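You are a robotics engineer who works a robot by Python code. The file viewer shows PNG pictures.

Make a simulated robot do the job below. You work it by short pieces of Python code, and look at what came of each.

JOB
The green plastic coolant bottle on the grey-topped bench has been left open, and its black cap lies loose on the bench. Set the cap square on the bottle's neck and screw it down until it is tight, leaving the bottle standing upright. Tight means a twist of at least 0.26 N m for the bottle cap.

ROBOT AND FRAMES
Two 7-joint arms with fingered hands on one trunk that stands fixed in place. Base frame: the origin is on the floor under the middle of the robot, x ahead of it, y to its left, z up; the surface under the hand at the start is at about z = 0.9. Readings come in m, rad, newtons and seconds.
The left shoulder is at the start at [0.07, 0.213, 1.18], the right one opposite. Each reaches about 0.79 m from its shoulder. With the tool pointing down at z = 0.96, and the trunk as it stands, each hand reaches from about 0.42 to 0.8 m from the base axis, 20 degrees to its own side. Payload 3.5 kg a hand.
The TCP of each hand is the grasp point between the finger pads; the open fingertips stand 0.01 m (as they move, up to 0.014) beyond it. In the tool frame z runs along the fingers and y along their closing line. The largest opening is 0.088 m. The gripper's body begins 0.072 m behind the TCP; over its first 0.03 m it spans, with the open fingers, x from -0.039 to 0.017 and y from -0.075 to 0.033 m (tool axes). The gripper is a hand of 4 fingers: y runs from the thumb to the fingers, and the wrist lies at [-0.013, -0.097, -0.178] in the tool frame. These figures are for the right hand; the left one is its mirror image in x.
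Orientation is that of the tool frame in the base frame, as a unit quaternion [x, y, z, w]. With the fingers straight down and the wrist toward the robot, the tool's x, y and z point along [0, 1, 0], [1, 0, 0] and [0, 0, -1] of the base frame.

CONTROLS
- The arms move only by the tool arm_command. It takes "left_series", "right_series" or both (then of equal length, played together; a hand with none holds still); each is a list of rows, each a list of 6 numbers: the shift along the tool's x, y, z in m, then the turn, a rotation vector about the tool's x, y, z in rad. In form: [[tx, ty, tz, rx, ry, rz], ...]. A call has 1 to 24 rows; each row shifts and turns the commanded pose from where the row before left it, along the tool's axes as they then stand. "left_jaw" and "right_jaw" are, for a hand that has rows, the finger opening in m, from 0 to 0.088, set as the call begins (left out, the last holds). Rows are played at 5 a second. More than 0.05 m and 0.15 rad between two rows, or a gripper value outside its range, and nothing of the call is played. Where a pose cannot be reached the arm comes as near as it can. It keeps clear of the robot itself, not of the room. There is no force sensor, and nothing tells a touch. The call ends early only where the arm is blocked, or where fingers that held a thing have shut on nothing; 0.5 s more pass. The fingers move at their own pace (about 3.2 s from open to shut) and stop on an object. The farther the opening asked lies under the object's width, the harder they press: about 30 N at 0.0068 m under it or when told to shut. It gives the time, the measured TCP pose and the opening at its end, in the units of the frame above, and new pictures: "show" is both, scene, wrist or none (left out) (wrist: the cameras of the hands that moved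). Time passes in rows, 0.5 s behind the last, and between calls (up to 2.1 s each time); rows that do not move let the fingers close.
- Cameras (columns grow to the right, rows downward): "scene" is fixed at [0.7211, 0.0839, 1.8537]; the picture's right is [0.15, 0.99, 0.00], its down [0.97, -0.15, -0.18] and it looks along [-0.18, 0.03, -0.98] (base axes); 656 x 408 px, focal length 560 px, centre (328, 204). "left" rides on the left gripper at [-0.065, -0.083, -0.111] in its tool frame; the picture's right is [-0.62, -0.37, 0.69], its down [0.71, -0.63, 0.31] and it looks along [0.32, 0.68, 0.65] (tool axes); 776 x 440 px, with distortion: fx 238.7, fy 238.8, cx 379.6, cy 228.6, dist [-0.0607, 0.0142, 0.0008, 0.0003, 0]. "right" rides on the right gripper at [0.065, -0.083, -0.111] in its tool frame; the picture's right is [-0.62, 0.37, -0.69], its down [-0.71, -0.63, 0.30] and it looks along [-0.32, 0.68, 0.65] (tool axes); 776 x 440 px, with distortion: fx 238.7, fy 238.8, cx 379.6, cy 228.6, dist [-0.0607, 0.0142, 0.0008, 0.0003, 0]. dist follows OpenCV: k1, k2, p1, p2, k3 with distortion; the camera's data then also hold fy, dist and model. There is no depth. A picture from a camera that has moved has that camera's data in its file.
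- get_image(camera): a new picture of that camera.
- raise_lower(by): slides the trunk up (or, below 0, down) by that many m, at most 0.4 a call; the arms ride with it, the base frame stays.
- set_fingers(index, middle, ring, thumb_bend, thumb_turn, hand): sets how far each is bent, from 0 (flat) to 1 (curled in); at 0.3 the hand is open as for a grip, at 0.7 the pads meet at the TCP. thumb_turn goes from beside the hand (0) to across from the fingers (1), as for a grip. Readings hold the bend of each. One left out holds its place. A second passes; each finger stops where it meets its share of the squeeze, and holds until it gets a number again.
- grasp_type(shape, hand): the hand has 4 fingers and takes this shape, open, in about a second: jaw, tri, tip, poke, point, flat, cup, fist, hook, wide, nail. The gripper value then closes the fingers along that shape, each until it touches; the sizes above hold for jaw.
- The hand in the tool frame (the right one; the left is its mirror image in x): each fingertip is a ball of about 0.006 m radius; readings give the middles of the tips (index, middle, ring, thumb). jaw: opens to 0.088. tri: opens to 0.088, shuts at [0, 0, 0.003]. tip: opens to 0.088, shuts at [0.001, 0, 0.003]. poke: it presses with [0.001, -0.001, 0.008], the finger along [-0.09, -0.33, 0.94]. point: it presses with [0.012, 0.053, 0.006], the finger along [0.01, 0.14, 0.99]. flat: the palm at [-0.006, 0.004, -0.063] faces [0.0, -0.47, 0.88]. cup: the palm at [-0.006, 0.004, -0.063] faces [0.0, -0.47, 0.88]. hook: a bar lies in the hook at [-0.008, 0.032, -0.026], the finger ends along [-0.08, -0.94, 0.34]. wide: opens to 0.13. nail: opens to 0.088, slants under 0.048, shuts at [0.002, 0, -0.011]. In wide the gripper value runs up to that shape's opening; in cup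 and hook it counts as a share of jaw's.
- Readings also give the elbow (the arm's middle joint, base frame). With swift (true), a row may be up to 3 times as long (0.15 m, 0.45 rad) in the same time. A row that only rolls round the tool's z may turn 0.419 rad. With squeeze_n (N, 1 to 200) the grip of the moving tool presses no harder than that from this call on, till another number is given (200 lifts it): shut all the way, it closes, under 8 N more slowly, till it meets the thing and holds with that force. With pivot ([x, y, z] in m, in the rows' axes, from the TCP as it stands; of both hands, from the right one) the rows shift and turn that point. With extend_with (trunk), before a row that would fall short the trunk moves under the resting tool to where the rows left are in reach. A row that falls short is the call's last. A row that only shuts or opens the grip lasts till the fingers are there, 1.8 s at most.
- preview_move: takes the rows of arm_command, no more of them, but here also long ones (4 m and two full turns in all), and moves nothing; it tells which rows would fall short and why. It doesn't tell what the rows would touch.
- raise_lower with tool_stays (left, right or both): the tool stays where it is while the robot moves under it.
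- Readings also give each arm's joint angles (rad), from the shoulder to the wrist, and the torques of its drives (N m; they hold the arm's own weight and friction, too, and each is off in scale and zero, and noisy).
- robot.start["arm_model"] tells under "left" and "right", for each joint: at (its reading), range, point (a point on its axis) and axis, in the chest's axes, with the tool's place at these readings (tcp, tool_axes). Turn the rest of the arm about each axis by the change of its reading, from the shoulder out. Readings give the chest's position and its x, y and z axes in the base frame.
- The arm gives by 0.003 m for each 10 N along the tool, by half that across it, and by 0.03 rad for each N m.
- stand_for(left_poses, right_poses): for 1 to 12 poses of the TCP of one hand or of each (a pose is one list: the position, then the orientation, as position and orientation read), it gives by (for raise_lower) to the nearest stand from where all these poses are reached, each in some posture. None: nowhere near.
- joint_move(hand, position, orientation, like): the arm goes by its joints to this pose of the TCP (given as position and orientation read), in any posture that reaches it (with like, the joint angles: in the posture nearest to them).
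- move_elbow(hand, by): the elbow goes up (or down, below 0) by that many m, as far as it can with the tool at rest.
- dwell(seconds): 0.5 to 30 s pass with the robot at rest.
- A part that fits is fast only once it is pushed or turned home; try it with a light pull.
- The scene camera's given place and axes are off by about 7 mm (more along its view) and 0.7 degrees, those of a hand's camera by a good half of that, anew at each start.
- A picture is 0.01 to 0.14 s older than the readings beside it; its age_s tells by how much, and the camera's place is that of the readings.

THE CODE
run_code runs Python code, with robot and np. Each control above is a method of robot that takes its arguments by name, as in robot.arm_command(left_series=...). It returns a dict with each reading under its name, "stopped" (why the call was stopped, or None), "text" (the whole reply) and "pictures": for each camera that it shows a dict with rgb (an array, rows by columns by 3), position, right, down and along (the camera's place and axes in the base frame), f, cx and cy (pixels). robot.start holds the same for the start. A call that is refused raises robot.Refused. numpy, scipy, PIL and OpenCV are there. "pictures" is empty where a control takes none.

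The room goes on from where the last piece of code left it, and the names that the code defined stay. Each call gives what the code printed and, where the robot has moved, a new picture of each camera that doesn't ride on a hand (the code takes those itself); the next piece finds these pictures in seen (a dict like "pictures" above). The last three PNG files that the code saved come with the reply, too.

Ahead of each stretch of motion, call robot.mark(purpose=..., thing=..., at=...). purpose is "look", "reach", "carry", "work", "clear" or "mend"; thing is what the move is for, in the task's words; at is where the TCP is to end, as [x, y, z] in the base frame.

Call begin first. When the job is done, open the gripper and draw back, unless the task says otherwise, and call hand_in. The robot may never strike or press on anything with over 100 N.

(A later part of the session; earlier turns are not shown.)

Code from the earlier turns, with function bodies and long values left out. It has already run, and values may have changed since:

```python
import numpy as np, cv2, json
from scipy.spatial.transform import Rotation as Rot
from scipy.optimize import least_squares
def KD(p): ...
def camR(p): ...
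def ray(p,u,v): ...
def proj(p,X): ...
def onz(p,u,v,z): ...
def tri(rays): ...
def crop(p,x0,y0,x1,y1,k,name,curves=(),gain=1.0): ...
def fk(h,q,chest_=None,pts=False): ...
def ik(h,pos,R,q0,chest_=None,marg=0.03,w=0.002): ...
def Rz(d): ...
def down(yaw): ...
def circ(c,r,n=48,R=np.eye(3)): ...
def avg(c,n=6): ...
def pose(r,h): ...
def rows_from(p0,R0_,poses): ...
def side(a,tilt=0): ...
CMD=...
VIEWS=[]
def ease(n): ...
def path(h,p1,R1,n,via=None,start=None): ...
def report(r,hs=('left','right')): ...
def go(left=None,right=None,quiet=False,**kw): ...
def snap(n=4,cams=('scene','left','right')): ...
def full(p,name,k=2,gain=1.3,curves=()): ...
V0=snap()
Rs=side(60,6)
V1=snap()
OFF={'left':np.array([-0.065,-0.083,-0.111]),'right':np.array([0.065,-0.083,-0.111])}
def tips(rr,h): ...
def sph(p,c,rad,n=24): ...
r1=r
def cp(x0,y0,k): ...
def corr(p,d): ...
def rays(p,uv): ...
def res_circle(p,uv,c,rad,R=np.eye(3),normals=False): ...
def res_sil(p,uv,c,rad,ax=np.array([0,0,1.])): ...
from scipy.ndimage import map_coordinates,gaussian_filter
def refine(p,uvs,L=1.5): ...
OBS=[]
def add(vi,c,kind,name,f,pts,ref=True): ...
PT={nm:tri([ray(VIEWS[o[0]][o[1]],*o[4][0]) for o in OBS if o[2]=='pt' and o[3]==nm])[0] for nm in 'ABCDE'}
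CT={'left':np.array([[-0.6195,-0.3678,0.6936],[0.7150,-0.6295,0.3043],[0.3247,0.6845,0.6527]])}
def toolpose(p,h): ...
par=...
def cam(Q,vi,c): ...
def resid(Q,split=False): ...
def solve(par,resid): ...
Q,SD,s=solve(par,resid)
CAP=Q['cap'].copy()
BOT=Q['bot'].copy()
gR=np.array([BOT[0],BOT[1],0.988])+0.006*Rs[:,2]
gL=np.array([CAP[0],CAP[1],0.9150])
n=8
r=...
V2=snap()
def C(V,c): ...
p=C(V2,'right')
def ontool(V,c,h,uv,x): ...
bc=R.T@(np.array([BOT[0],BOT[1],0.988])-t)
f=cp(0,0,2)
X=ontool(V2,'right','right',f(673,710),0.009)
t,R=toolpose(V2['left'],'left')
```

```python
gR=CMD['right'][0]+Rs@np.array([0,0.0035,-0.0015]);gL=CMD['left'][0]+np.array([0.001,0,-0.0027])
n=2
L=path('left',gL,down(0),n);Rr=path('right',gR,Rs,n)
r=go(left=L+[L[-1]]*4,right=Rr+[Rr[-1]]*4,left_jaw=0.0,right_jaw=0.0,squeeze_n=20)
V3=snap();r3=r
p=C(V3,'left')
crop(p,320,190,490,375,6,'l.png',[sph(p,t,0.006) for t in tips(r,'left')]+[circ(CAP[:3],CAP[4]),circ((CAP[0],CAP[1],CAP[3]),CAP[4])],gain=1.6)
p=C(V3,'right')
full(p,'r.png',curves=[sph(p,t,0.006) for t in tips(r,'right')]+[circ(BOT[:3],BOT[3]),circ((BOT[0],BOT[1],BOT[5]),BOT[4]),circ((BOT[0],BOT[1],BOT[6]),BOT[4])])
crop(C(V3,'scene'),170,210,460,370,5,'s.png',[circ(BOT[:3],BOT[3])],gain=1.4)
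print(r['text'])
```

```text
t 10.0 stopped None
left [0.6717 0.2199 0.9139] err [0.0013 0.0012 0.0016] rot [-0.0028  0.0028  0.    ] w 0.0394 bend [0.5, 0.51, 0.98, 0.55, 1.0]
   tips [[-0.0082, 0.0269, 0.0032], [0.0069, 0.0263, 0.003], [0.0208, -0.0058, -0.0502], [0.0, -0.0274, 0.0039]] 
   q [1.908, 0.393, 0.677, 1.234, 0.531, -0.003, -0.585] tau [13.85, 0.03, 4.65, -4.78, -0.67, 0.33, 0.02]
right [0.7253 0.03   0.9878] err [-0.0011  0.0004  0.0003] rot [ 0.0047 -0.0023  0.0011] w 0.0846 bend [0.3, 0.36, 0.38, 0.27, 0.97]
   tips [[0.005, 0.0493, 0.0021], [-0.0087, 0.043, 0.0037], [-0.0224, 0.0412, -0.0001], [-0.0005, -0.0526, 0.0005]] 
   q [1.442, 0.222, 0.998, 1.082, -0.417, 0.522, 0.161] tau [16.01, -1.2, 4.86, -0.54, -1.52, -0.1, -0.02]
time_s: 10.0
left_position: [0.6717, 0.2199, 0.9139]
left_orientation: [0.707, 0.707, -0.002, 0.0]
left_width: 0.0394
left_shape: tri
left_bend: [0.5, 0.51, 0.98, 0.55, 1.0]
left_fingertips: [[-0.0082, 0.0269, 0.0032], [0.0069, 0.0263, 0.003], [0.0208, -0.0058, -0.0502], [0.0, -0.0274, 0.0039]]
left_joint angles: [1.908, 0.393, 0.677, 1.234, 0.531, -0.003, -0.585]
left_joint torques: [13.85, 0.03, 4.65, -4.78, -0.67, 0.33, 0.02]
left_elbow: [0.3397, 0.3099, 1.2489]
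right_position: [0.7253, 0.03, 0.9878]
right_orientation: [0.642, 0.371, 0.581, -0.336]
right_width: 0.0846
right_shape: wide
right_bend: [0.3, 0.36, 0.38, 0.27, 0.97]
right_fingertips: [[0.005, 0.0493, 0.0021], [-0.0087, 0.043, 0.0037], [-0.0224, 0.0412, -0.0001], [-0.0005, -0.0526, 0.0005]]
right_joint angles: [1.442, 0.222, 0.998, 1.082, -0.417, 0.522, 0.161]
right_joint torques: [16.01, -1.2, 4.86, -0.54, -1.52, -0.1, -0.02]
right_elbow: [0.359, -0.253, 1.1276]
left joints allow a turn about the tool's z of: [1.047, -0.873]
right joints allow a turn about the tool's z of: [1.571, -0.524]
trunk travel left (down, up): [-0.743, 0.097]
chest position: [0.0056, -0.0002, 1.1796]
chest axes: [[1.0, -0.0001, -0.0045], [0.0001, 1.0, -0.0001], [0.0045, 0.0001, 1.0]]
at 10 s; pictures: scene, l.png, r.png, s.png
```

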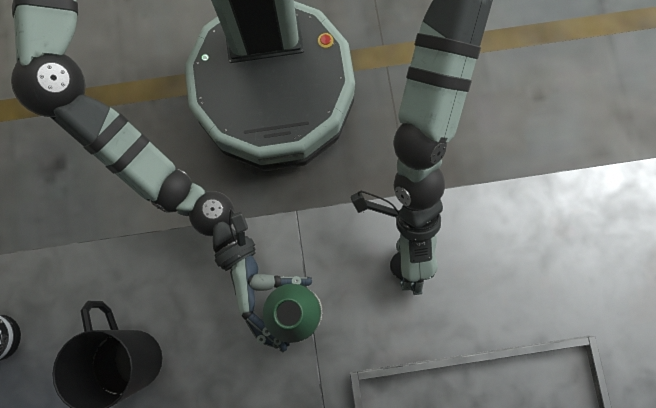

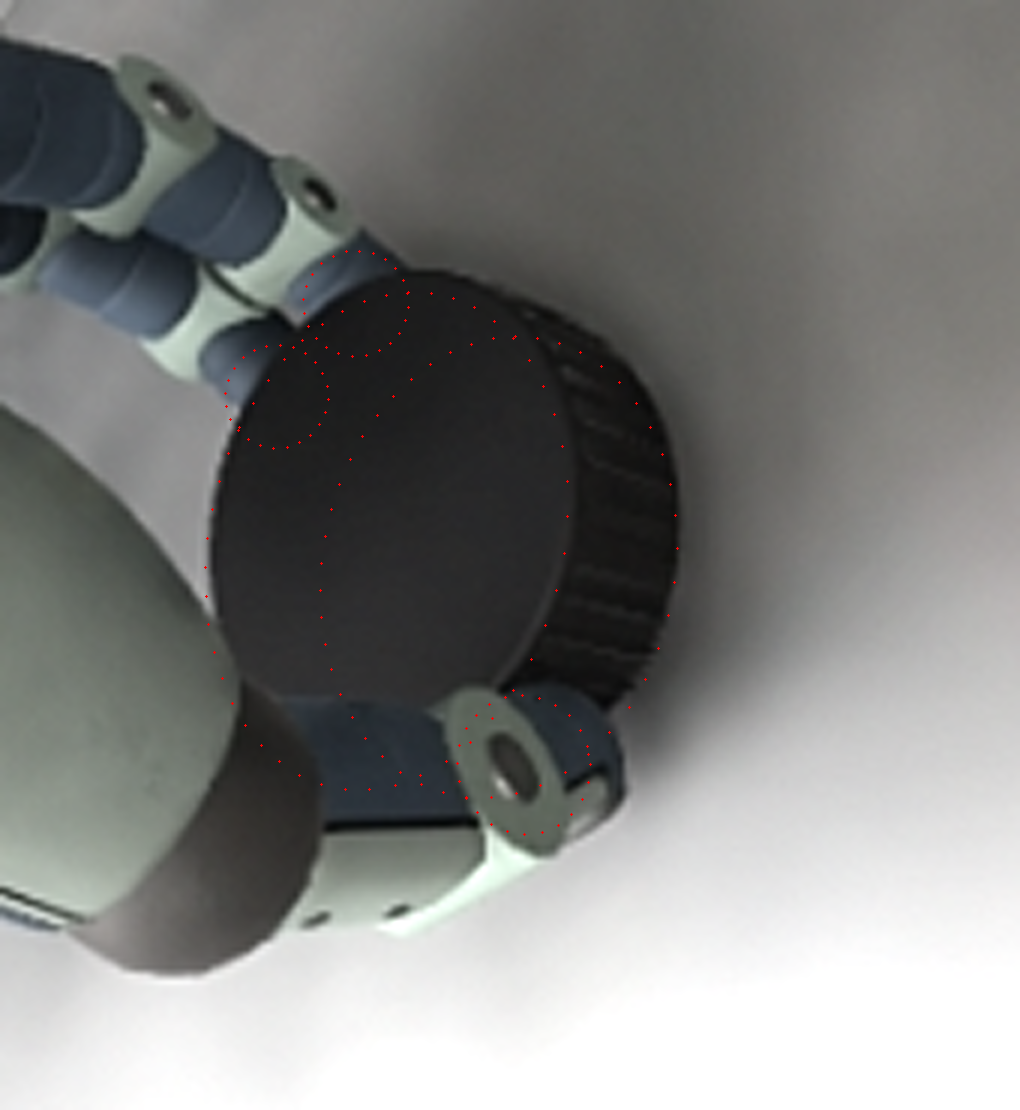

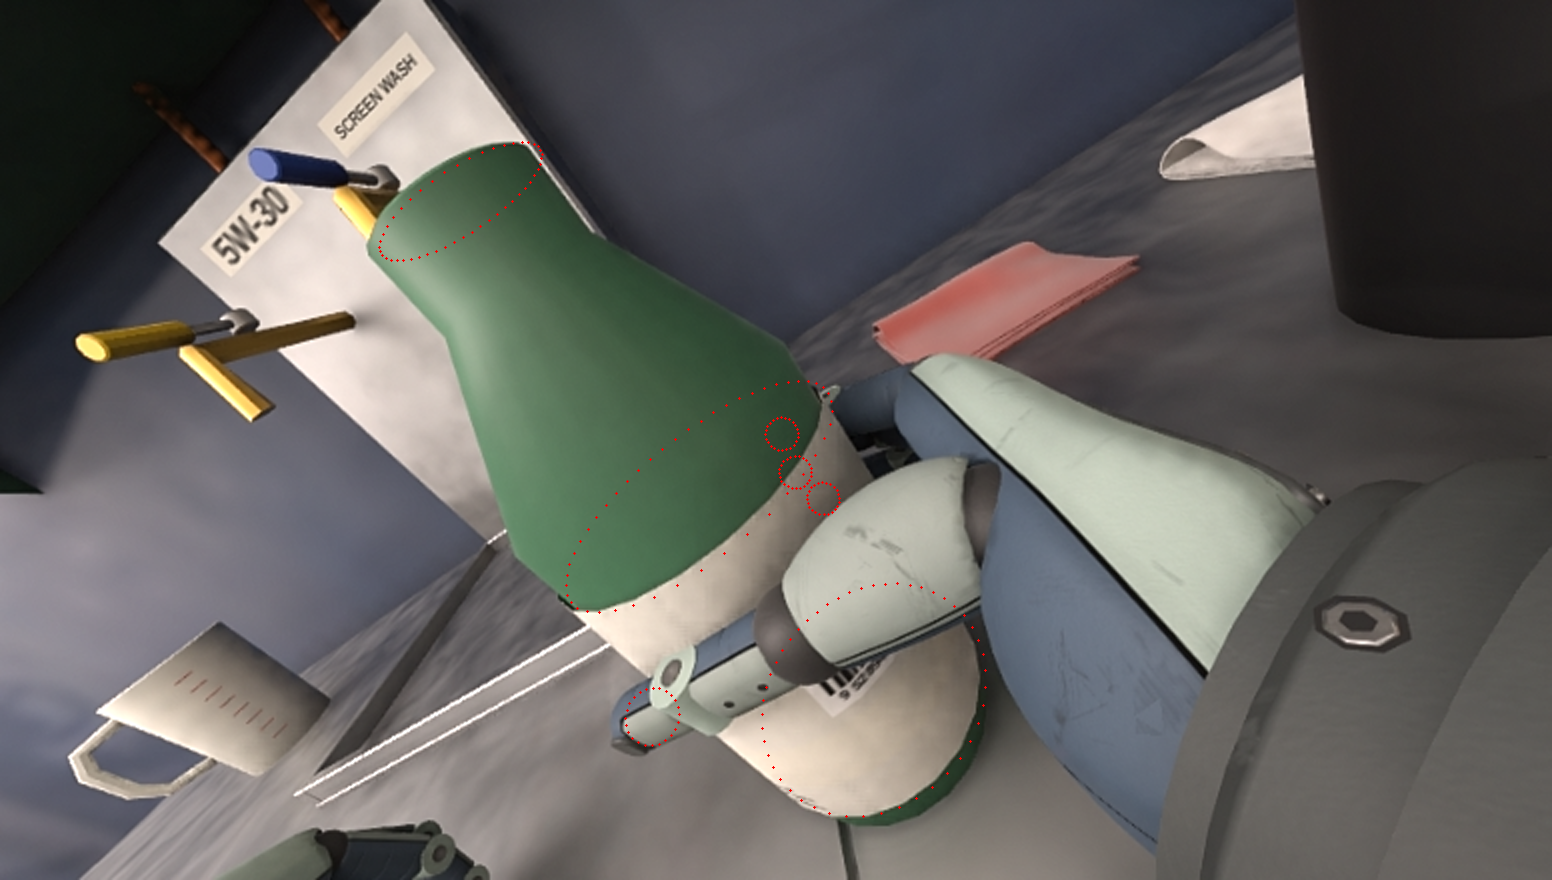

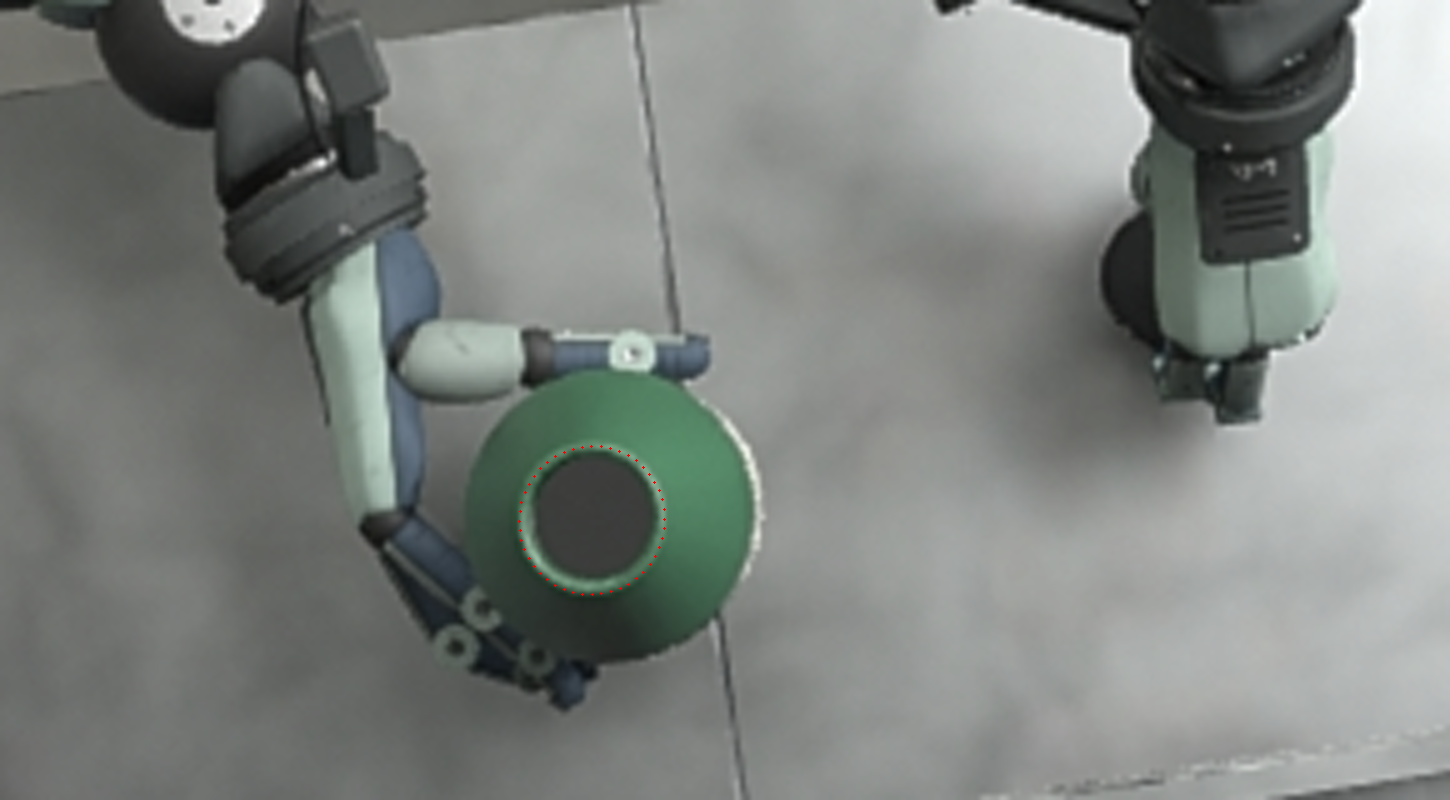

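```python
W=np.array([0.630,0.070]);shift=np.r_[W-[0.7205,0.0278],0]
HOME_R=(CMD['right'][0].copy(),CMD['right'][1].copy())
def hop(p0,R,shift,n,hgt=0.009):
    out=[]
    for i in range(1,n+1):
        t=i/n;u=np.clip((t-0.12)/0.72,0,1);s=3*u*u-2*u**3
        out.append((p0+shift*s+[0,0,hgt*min(1,np.sin(np.pi*t)*1.5)],R))
    return out
n=16
Rr=hop(*CMD['right'],shift,13);Rr+= [Rr[-1]]*(n-13)
L=path('left',(W[0],W[1],1.130),down(30),n,via=(0.668,0.215,1.17))
pv=robot.preview_move(left_series=rows_from(*CMD['left'],L),right_series=rows_from(*CMD['right'],Rr))['text'];print(pv)
if 'every row is in reach' in pv:
    robot.mark(purpose='carry',thing='black cap to the neck of the coolant bottle, and the bottle into turning reach',at=[0.63,0.07,1.13])
    r=go(left=L,right=Rr)
    V4=snap();r4=r
    p=C(V4,'left')
    M=np.r_[W,BOT[2]]
    crop(p,300,170,520,400,5,'l.png',[circ(M,BOT[3])],gain=1.6)
    p=C(V4,'right')
    full(p,'r.png',curves=[sph(p,t,0.006) for t in tips(r,'left')]+[circ(M,BOT[3]),circ((*W,BOT[5]),BOT[4]),circ((*W,BOT[6]),BOT[4])])
    crop(C(V4,'scene'),170,120,460,340,4,'s.png',[circ(M,BOT[3])],gain=1.4)
```

```text
every row is in reach
left fingertips at the last pose, as now bent (base frame): [[0.657, 0.077, 1.127], [0.65, 0.09, 1.127], [0.614, 0.085, 1.18], [0.606, 0.057, 1.126]]
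right fingertips at the last pose, as now bent (base frame): [[0.678, 0.049, 0.993], [0.673, 0.052, 0.979], [0.669, 0.049, 0.965], [0.588, 0.098, 0.988]]
t 14.2 stopped None
left [0.632  0.0706 1.1303] err [0.002  0.0006 0.0003] rot [ 0.0035 -0.002  -0.    ] w 0.039 bend [0.51, 0.51, 1.0, 0.54, 1.0]
   tips [[-0.0076, 0.0274, 0.0023], [0.0073, 0.0262, 0.0039], [0.0206, -0.0038, -0.0546], [-0.0002, -0.0278, 0.0032]] 
   q [2.244, -0.187, 0.801, 0.887, 1.274, -0.408, -0.075] tau [12.04, 3.03, 1.62, -6.22, -0.23, 0.45, 0.05]
right [0.6341 0.07   0.9879] err [-0.0018 -0.0018  0.0004] rot [ 0.0003 -0.0031  0.0032] w 0.0772 bend [0.33, 0.37, 0.38, 0.35, 0.98]
   tips [[0.0041, 0.0474, 0.0041], [-0.0084, 0.0419, 0.0037], [-0.0224, 0.0412, -0.0001], [-0.0006, -0.048, 0.0017]] 
   q [1.503, 0.244, 0.918, 1.499, -0.576, 0.867, -0.005] tau [15.73, -0.04, 6.2, -0.82, -1.6, 0.09, 0.15]
at 14 s; pictures: scene, l.png, r.png, s.png
```

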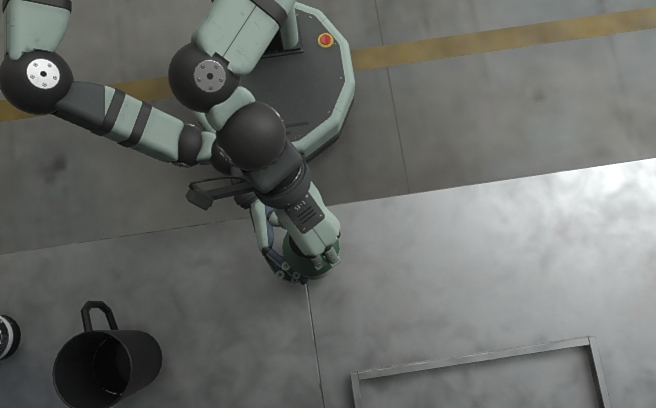

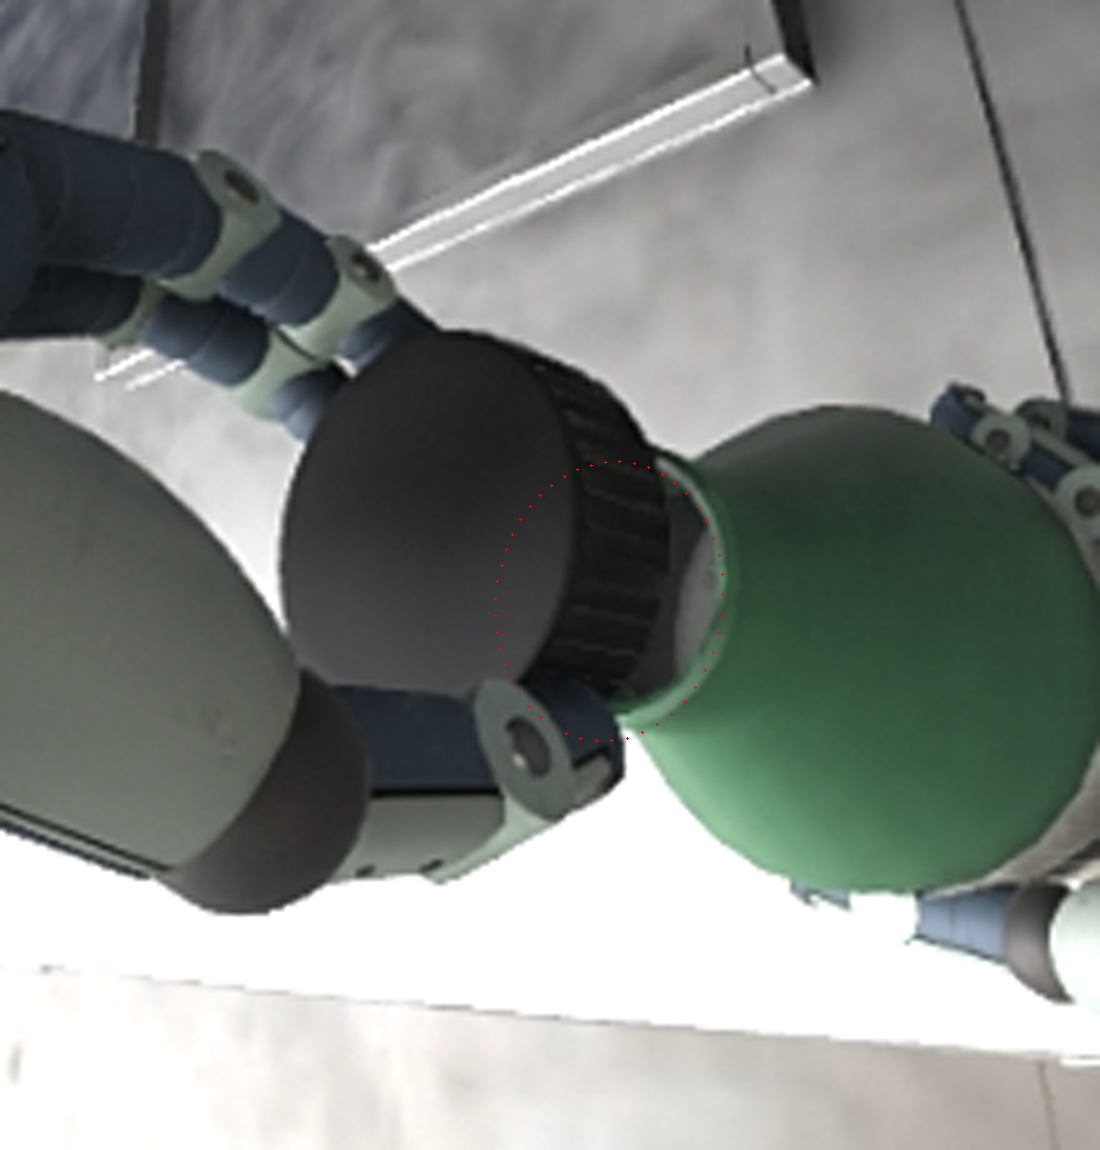

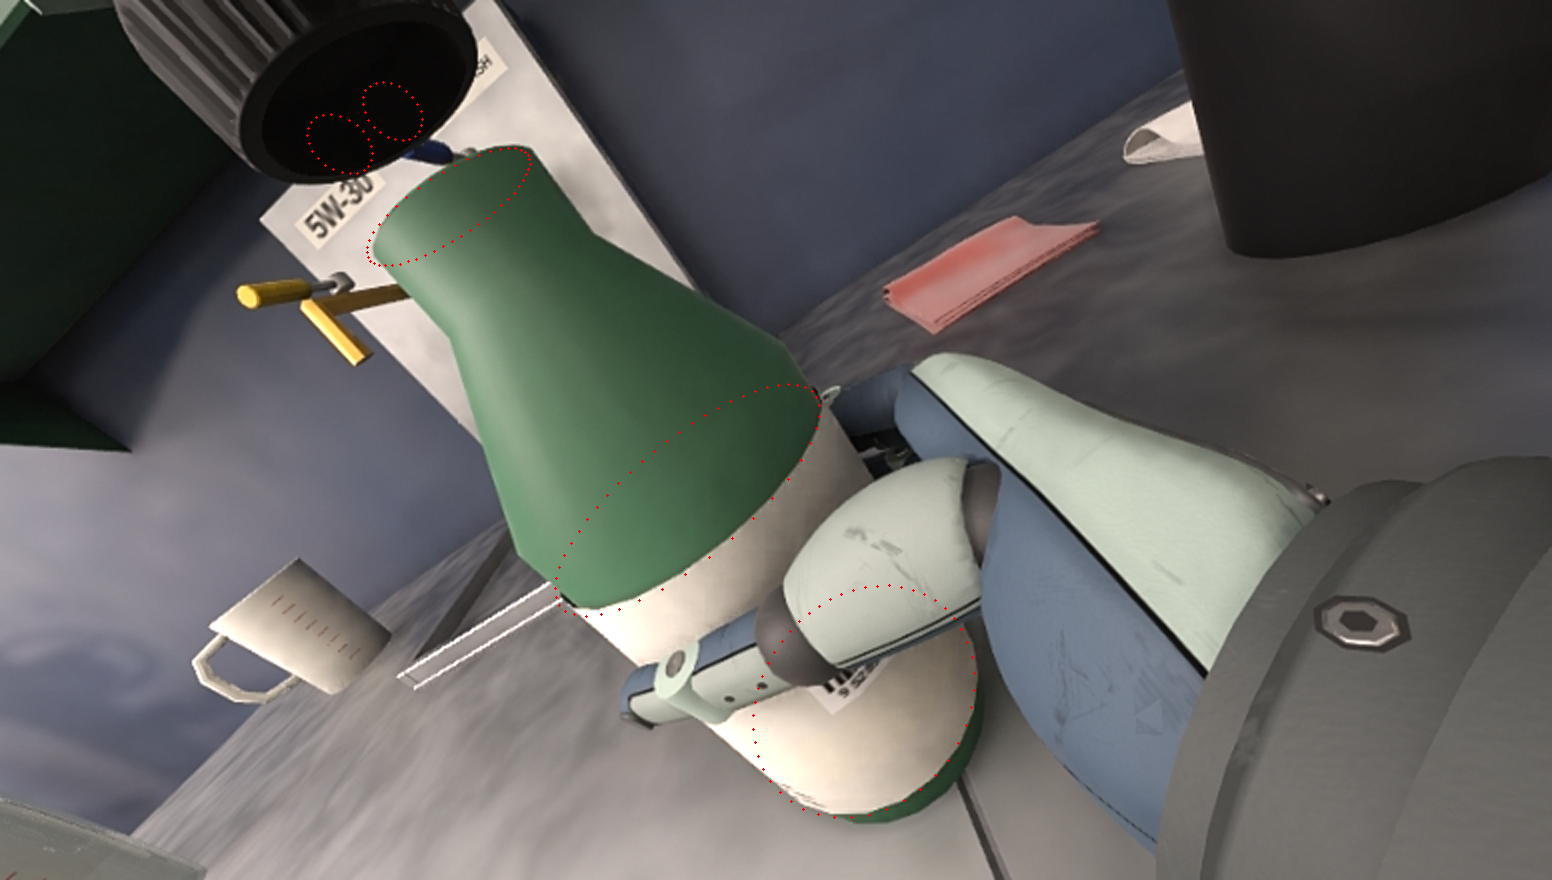

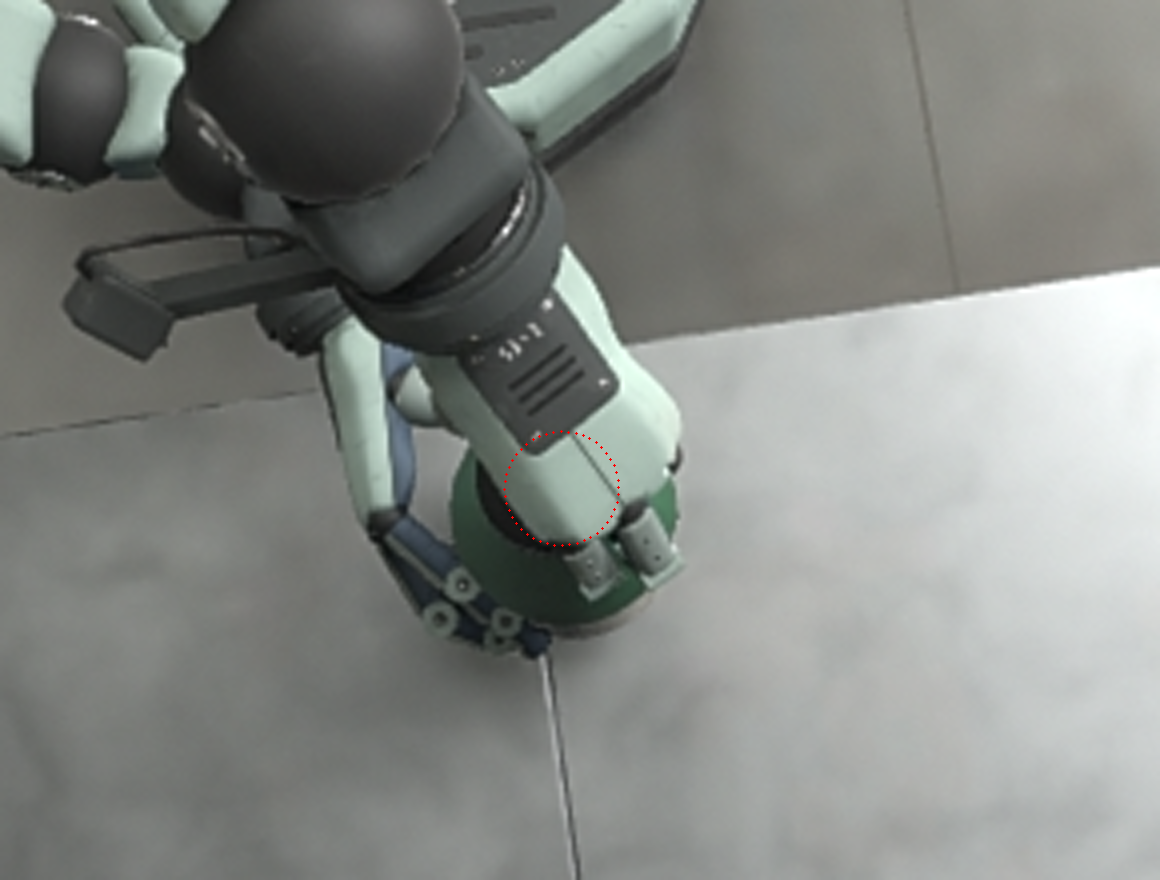

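```python
def tiltR(t): return cv2.Rodrigues(np.array([t[0],t[1],0.]))[0]
CH=CAP[2]-CAP[3];CR=CAP[4]
def geom(S):
    c=S['cap'];b=S['bot'];Rc=tiltR(c[3:]);Rb=tiltR(b[3:])
    bz=lambda z:b[:3]+Rb[:,2]*(z-BOT[2])
    return {'captop':(c[:3],CR,Rc),'capbot':(c[:3]-CH*Rc[:,2],CR,Rc),'capside':(c[:3],CR,Rc),'mouth':(b[:3],BOT[3],Rb),'neck':(b[:3],BOT[3],Rb),'body':(bz(0.98),BOT[4],Rb),'labtop':(bz(BOT[5]),BOT[4],Rb),'labbot':(bz(BOT[6]),BOT[4],Rb),'shoulder':(bz(S['sh'][0]),BOT[4]-0.0004,Rb)}
def mk(V,c,kind,name,f,pts,L=1.5): return (c,kind,name,refine(V[c],np.array([f(*q) for q in pts]),L))
def fit(V,obs,S0,verbose=True,tiltprior=0.05):
    def rs(S,split=False):
        G=geom(S);out=[]
        for c,kind,name,uv in obs:
            p=corr(V[c],Q[c]+S[c]);g=G[name]
            out.append((res_circle(p,uv,*g) if kind=='circ' else res_sil(p,uv,g[0],g[1],g[2][:,2]))/0.4)
        if split: return out
        for c in('left','right'): out.append(S[c]/([0.001]*3+[0.002]*3))
        out+= [S['cap'][3:]/tiltprior,S['bot'][3:]/0.02,(S['sh']-1.031)/0.002]
        return np.concatenate(out)
    S0=dict(S0);S0['left']=np.zeros(6);S0['right']=np.zeros(6)
    S,sd,_=solve(S0,rs)
    if verbose:
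        for k in S: print(k,S[k],sd[k])
        for o,e in zip(obs,rs(S,True)): print(o[:3],np.round(e,1))
    return S
f=cp(300,170,5);V=V4
ob=[mk(V,'left','circ','captop',f,[(280,565),(300,460),(390,348),(460,329),(578,510),(560,620)]),
mk(V,'left','circ','capbot',f,[(630,412),(648,440)]),
mk(V,'left','sil','capside',f,[(560,365),(530,350)]),
mk(V,'left','circ','mouth',f,[(668,452)]),
mk(V,'left','circ','shoulder',f,[(850,405),(780,418),(905,415),(730,845),(775,872)])]
f=cp(0,0,2)
ob+=[mk(V,'right','circ','capbot',f,[(477,50),(450,116),(380,165),(320,184),(470,25),(420,144)]),
mk(V,'right','sil','capside',f,[(190,109),(220,137)]),
mk(V,'right','circ','captop',f,[(122,30),(135,55)]),
mk(V,'right','circ','mouth',f,[(400,198),(500,147),(380,225),(435,170)]),
mk(V,'right','sil','neck',f,[(550,173),(578,213),(392,270),(432,314)]),
mk(V,'right','circ','labtop',f,[(620,601),(700,557),(770,493),(812,435)]),
mk(V,'right','sil','body',f,[(610,639),(750,760),(845,435)]),
mk(V,'right','circ','labbot',f,[(880,810),(940,776),(975,715)])]
S4=fit(V,ob,{'cap':np.array([0.632,0.07,1.134,0,0]),'bot':np.array([0.63,0.07,1.095,0,0]),'sh':np.array([1.031])})
def show(V,S):
    G=geom(S);cs=[circ(G[k][0],G[k][1],60,G[k][2]) for k in('captop','capbot','mouth','labtop','shoulder')]
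    crop(corr(V['left'],Q['left']+S['left']),320,190,540,380,5,'l.png',cs,gain=1.6)
    crop(corr(V['right'],Q['right']+S['right']),40,0,340,200,5,'r.png',cs,gain=1.6)
show(V4,S4)
t,R=toolpose(V4['left'],'left');print('cap in tool',R.T@(S4['cap'][:3]-t),t,Rot.from_matrix(R@CMD['left'][1].T).as_rotvec())
```

```text
cap [ 0.632   0.0689  1.1354 -0.0165 -0.0239] [0.0008 0.0008 0.0009 0.0069 0.0097]
bot [ 0.6317  0.0683  1.0958 -0.0033  0.0059] [0.0008 0.0008 0.0008 0.0025 0.0023]
sh [1.0288] [0.0008]
left [-0.0002  0.0009  0.0004 -0.0001 -0.0001  0.0006] [0.0008 0.0008 0.0008 0.0019 0.0019 0.0019]
right [ 0.0003 -0.0009  0.0002  0.0004 -0.0003 -0.001 ] [0.0008 0.0009 0.0008 0.0019 0.0019 0.0019]
('left', 'circ', 'captop') [-0.9  0.5  0.1  0.6  1.2 -1.2]
('left', 'circ', 'capbot') [0.4 0. ]
('left', 'sil', 'capside') [1.  1.6]
('left', 'circ', 'mouth') [-0.5]
('left', 'circ', 'shoulder') [ 0.7 -0.2  0.8  0.   0. ]
('right', 'circ', 'capbot') [-0.7  0.9 -0.5 -1.3  1.3  0.7]
('right', 'sil', 'capside') [2.5 2.4]
('right', 'circ', 'captop') [-1.6  1.3]
('right', 'circ', 'mouth') [ 0.4 -1.3 -0.3  0.7]
('right', 'sil', 'neck') [0.6 0.8 0.3 0.6]
('right', 'circ', 'labtop') [ 0.3 -0.1 -0.3  0.5]
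('right', 'sil', 'body') [-0.3  0.1 -0.3]
('right', 'circ', 'labbot') [ 1.3 -1.2  0.1]
cap in tool [-0.0006 -0.0001 -0.005 ] [0.6318 0.0695 1.1304] [ 0.0018 -0.0025  0.0004]
at 14 s; pictures: l.png, r.png
```

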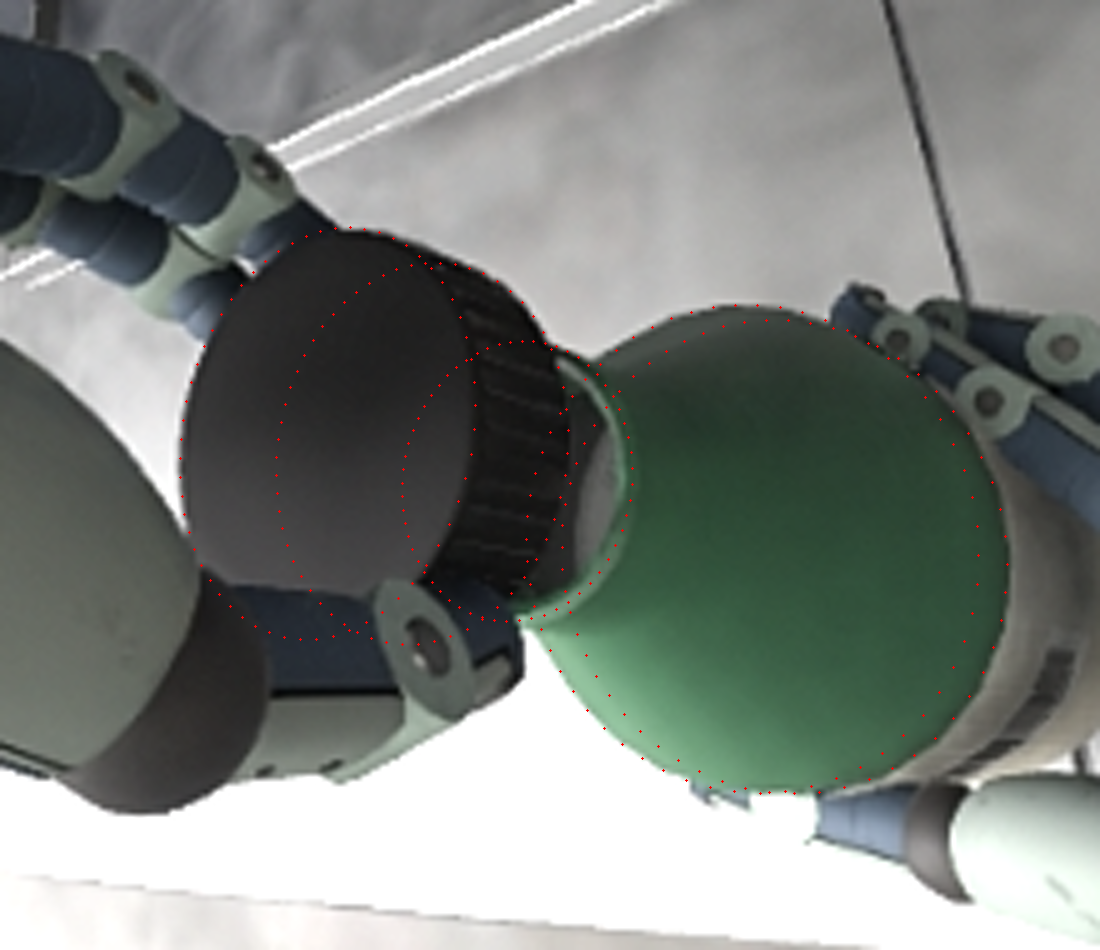

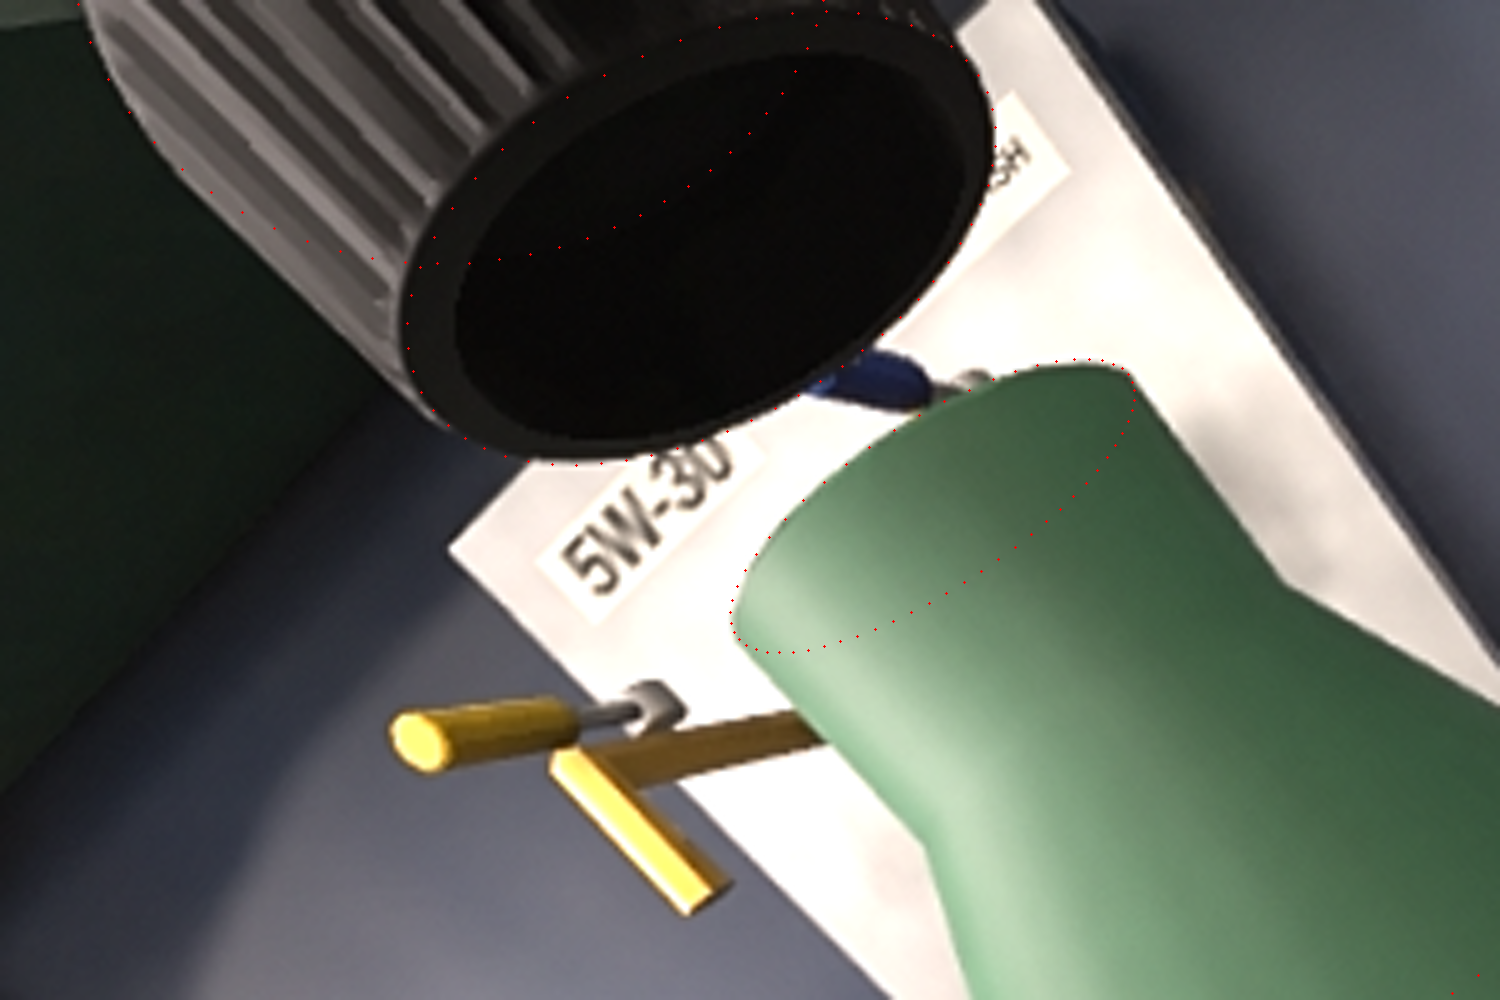

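```python
f=cp(40,0,5)
geom0=geom
def geom(S):
    G=geom0(S);g=G['capbot'];G['capin']=(g[0],S['ri'][0] if 'ri' in S else RI,g[2]);g=G['capside'];G['capside']=(g[0],CR+0.0004,g[2]);return G
ob2=ob+[mk(V,'right','circ','capin',f,[(455,320),(490,232),(600,130),(720,72),(820,52),(920,78),(965,150),(935,250),(600,440),(490,402)],L=2)]
f=cp(320,190,5)
ob2+=[mk(V,'left','circ','capbot',f,[(570,440),(560,520),(535,570)]),mk(V,'left','circ','labtop',f,[(1008,560),(990,670),(930,745)])]
S4=fit(V,ob2,dict(S4,ri=np.array([0.0205])))
RI=S4['ri'][0]
crop(V4['right'],80,0,260,110,7,'r.png',gain=9)
t,R=toolpose(V4['left'],'left');print('cap in tool',R.T@(S4['cap'][:3]-t),geom(S4)['capbot'][0])
```

```text
cap [ 0.6319  0.0689  1.1356 -0.0104 -0.0166] [0.0008 0.0008 0.0008 0.0033 0.0033]
bot [ 0.6315  0.0681  1.0959 -0.004   0.0052] [0.0008 0.0008 0.0008 0.0023 0.0022]
sh [1.0289] [0.0007]
left [-0.0002  0.0007  0.0007  0.0003  0.0004 -0.0001] [0.0008 0.0008 0.0008 0.0019 0.0018 0.0018]
right [ 0.0004 -0.001  -0.     -0.0003 -0.0002 -0.0002] [0.0008 0.0008 0.0008 0.0018 0.0019 0.0017]
ri [0.0209] [0.0001]
('left', 'circ', 'captop') [-0.3  0.4 -0.5  0.2  2.  -0.5]
('left', 'circ', 'capbot') [0.1 0. ]
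('left', 'sil', 'capside') [0.1 0.4]
('left', 'circ', 'mouth') [-0.9]
('left', 'circ', 'shoulder') [ 0.5 -0.6  0.9  0.2  0.4]
('right', 'circ', 'capbot') [-0.9 -0.2 -0.7 -0.9  2.2 -0. ]
('right', 'sil', 'capside') [0.9 0.6]
('right', 'circ', 'captop') [-1.8  1.6]
('right', 'circ', 'mouth') [ 0.5 -1.3 -0.2  0.7]
('right', 'sil', 'neck') [0.6 0.7 0.4 0.7]
('right', 'circ', 'labtop') [ 0.2 -0.2 -0.3  0.5]
('right', 'sil', 'body') [-0.2  0.2 -0.3]
('right', 'circ', 'labbot') [ 1.2 -1.2  0.1]
('right', 'circ', 'capin') [ 0.3  0.3 -0.4 -0.   0.2 -0.7 -0.7  5.5  0.5 -0.6]
('left', 'circ', 'capbot') [-0.1 -0.4 -0.5]
('left', 'circ', 'labtop') [-0.1  0.3 -0.5]
cap in tool [-0.0006 -0.0002 -0.0052] [0.6322 0.0687 1.118 ]
at 14 s; pictures: r.png
```

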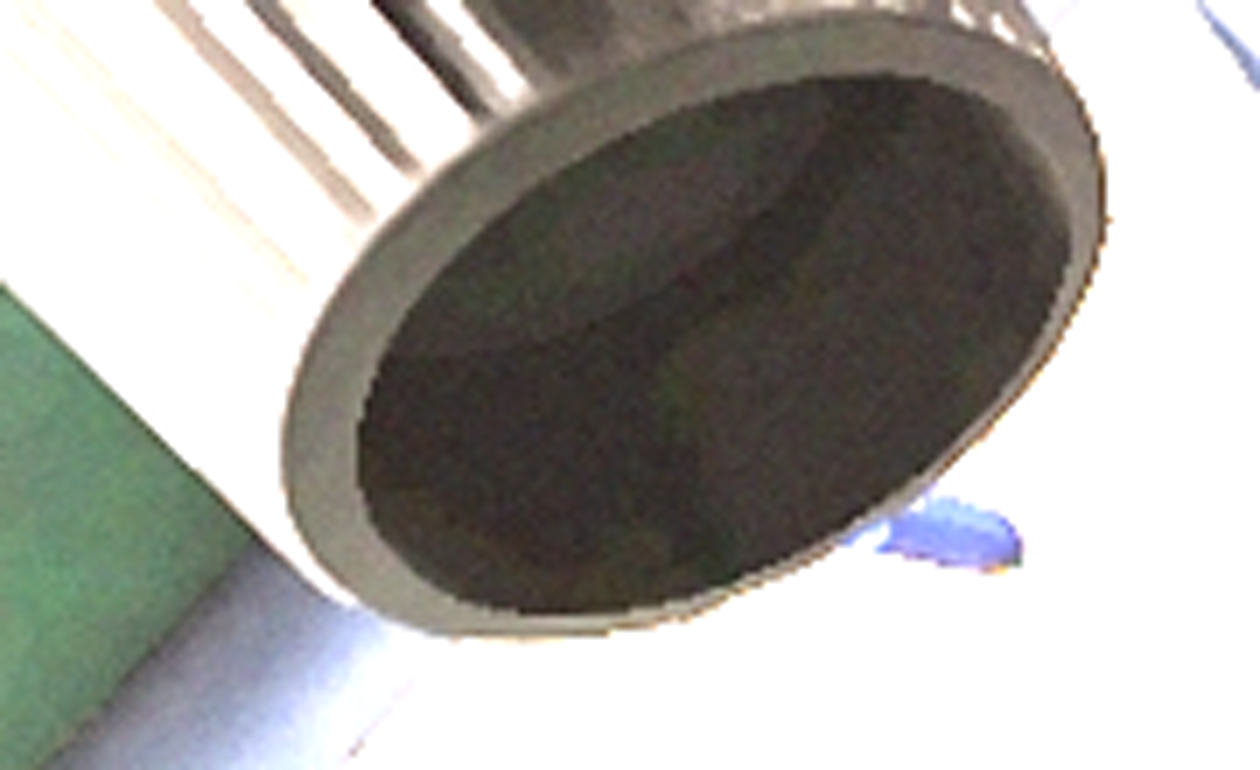

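```python
g=geom(S4)['capin'];f=cp(80,0,7)
uv=np.array([f(*q) for q in [(450,357),(570,330),(690,272),(780,195),(825,120)]])
p=corr(V4['right'],Q['right']+S4['right'])
print([(d,np.round(np.mean(res_circle(p,uv,g[0]+d*g[2][:,2],RI,g[2])),1)) for d in (0.013,0.014,0.015,0.016)])
def wrench(ra,rb,h):
    pos,R,ps,ax=fk(h,rb[h+'_joint angles'],pts=True)
    J=np.c_[np.cross(ax,pos-ps),ax];w=1/np.array([0.5,0.5,0.3,0.3,0.08,0.05,0.03])
    d=np.array(rb[h+'_joint torques'])-ra[h+'_joint torques']
    A=np.r_[J*w[:,None],np.diag([1/30]*3+[1/0.15,1/0.15,1/1.0])]
    return np.linalg.lstsq(A,np.r_[d*w,np.zeros(6)],rcond=None)[0]
dR=tiltR([0.008,0.018]);c0=S4['cap'][:3];c1=np.r_[S4['bot'][:2],1.1052]
p0,R0c=CMD['left'];tm=toolpose(V4['left'],'left')[0]
p1=p0+(c1+dR@(tm-c0)-tm);R1=dR@R0c
robot.mark(purpose='carry',thing='black cap onto the neck of the coolant bottle',at=[float(v) for v in p1])
L=[(np.r_[p1[:2],p1[2]+dz],R1) for dz in (0.024,0.017,0.011,0.007,0.004,0.002,0)]
r=go(left=L);r5=r;print('wrench by hand',wrench(r4,r5,'left'),wrench(r4,r5,'right'))
V5=snap()
S=dict(S4,cap=np.r_[c1,0,0]);show(V5,S)
```

```text
[(0.013, np.float64(-7.2)), (0.014, np.float64(-4.5)), (0.015, np.float64(-1.7)), (0.016, np.float64(1.1))]
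t 16.1 stopped None
left [0.6301 0.0694 1.0988] err [ 0.0006  0.0001 -0.0008] rot [-0.     -0.0041 -0.0018] w 0.0393 bend [0.51, 0.51, 1.0, 0.54, 1.0]
   tips [[-0.0076, 0.0274, 0.0023], [0.0073, 0.0262, 0.0039], [0.0206, -0.0038, -0.0546], [-0.0002, -0.0278, 0.0032]] 
   q [2.204, -0.166, 0.817, 0.955, 1.253, -0.353, -0.019] tau [12.27, 2.82, 1.62, -6.74, -0.15, 0.43, -0.01]
right [0.6341 0.0698 0.9878] err [-0.0018 -0.002   0.0003] rot [0.0027 0.0015 0.0041] w 0.0786 bend [0.32, 0.37, 0.38, 0.35, 0.98]
   tips [[0.0047, 0.0469, 0.0033], [-0.0093, 0.0415, 0.0037], [-0.0224, 0.0412, -0.0001], [-0.0012, -0.0485, 0.0024]] 
   q [1.503, 0.246, 0.92, 1.501, -0.574, 0.867, -0.003] tau [15.93, -0.56, 6.32, -1.16, -1.53, -0.05, 0.14]
wrench by hand [-0.5818  0.1872  1.1228 -0.0103  0.0486 -0.0471] [ 2.4606  1.8176 -0.5473  0.0159 -0.0043  0.083 ]
at 16 s; pictures: scene, l.png, r.png
```

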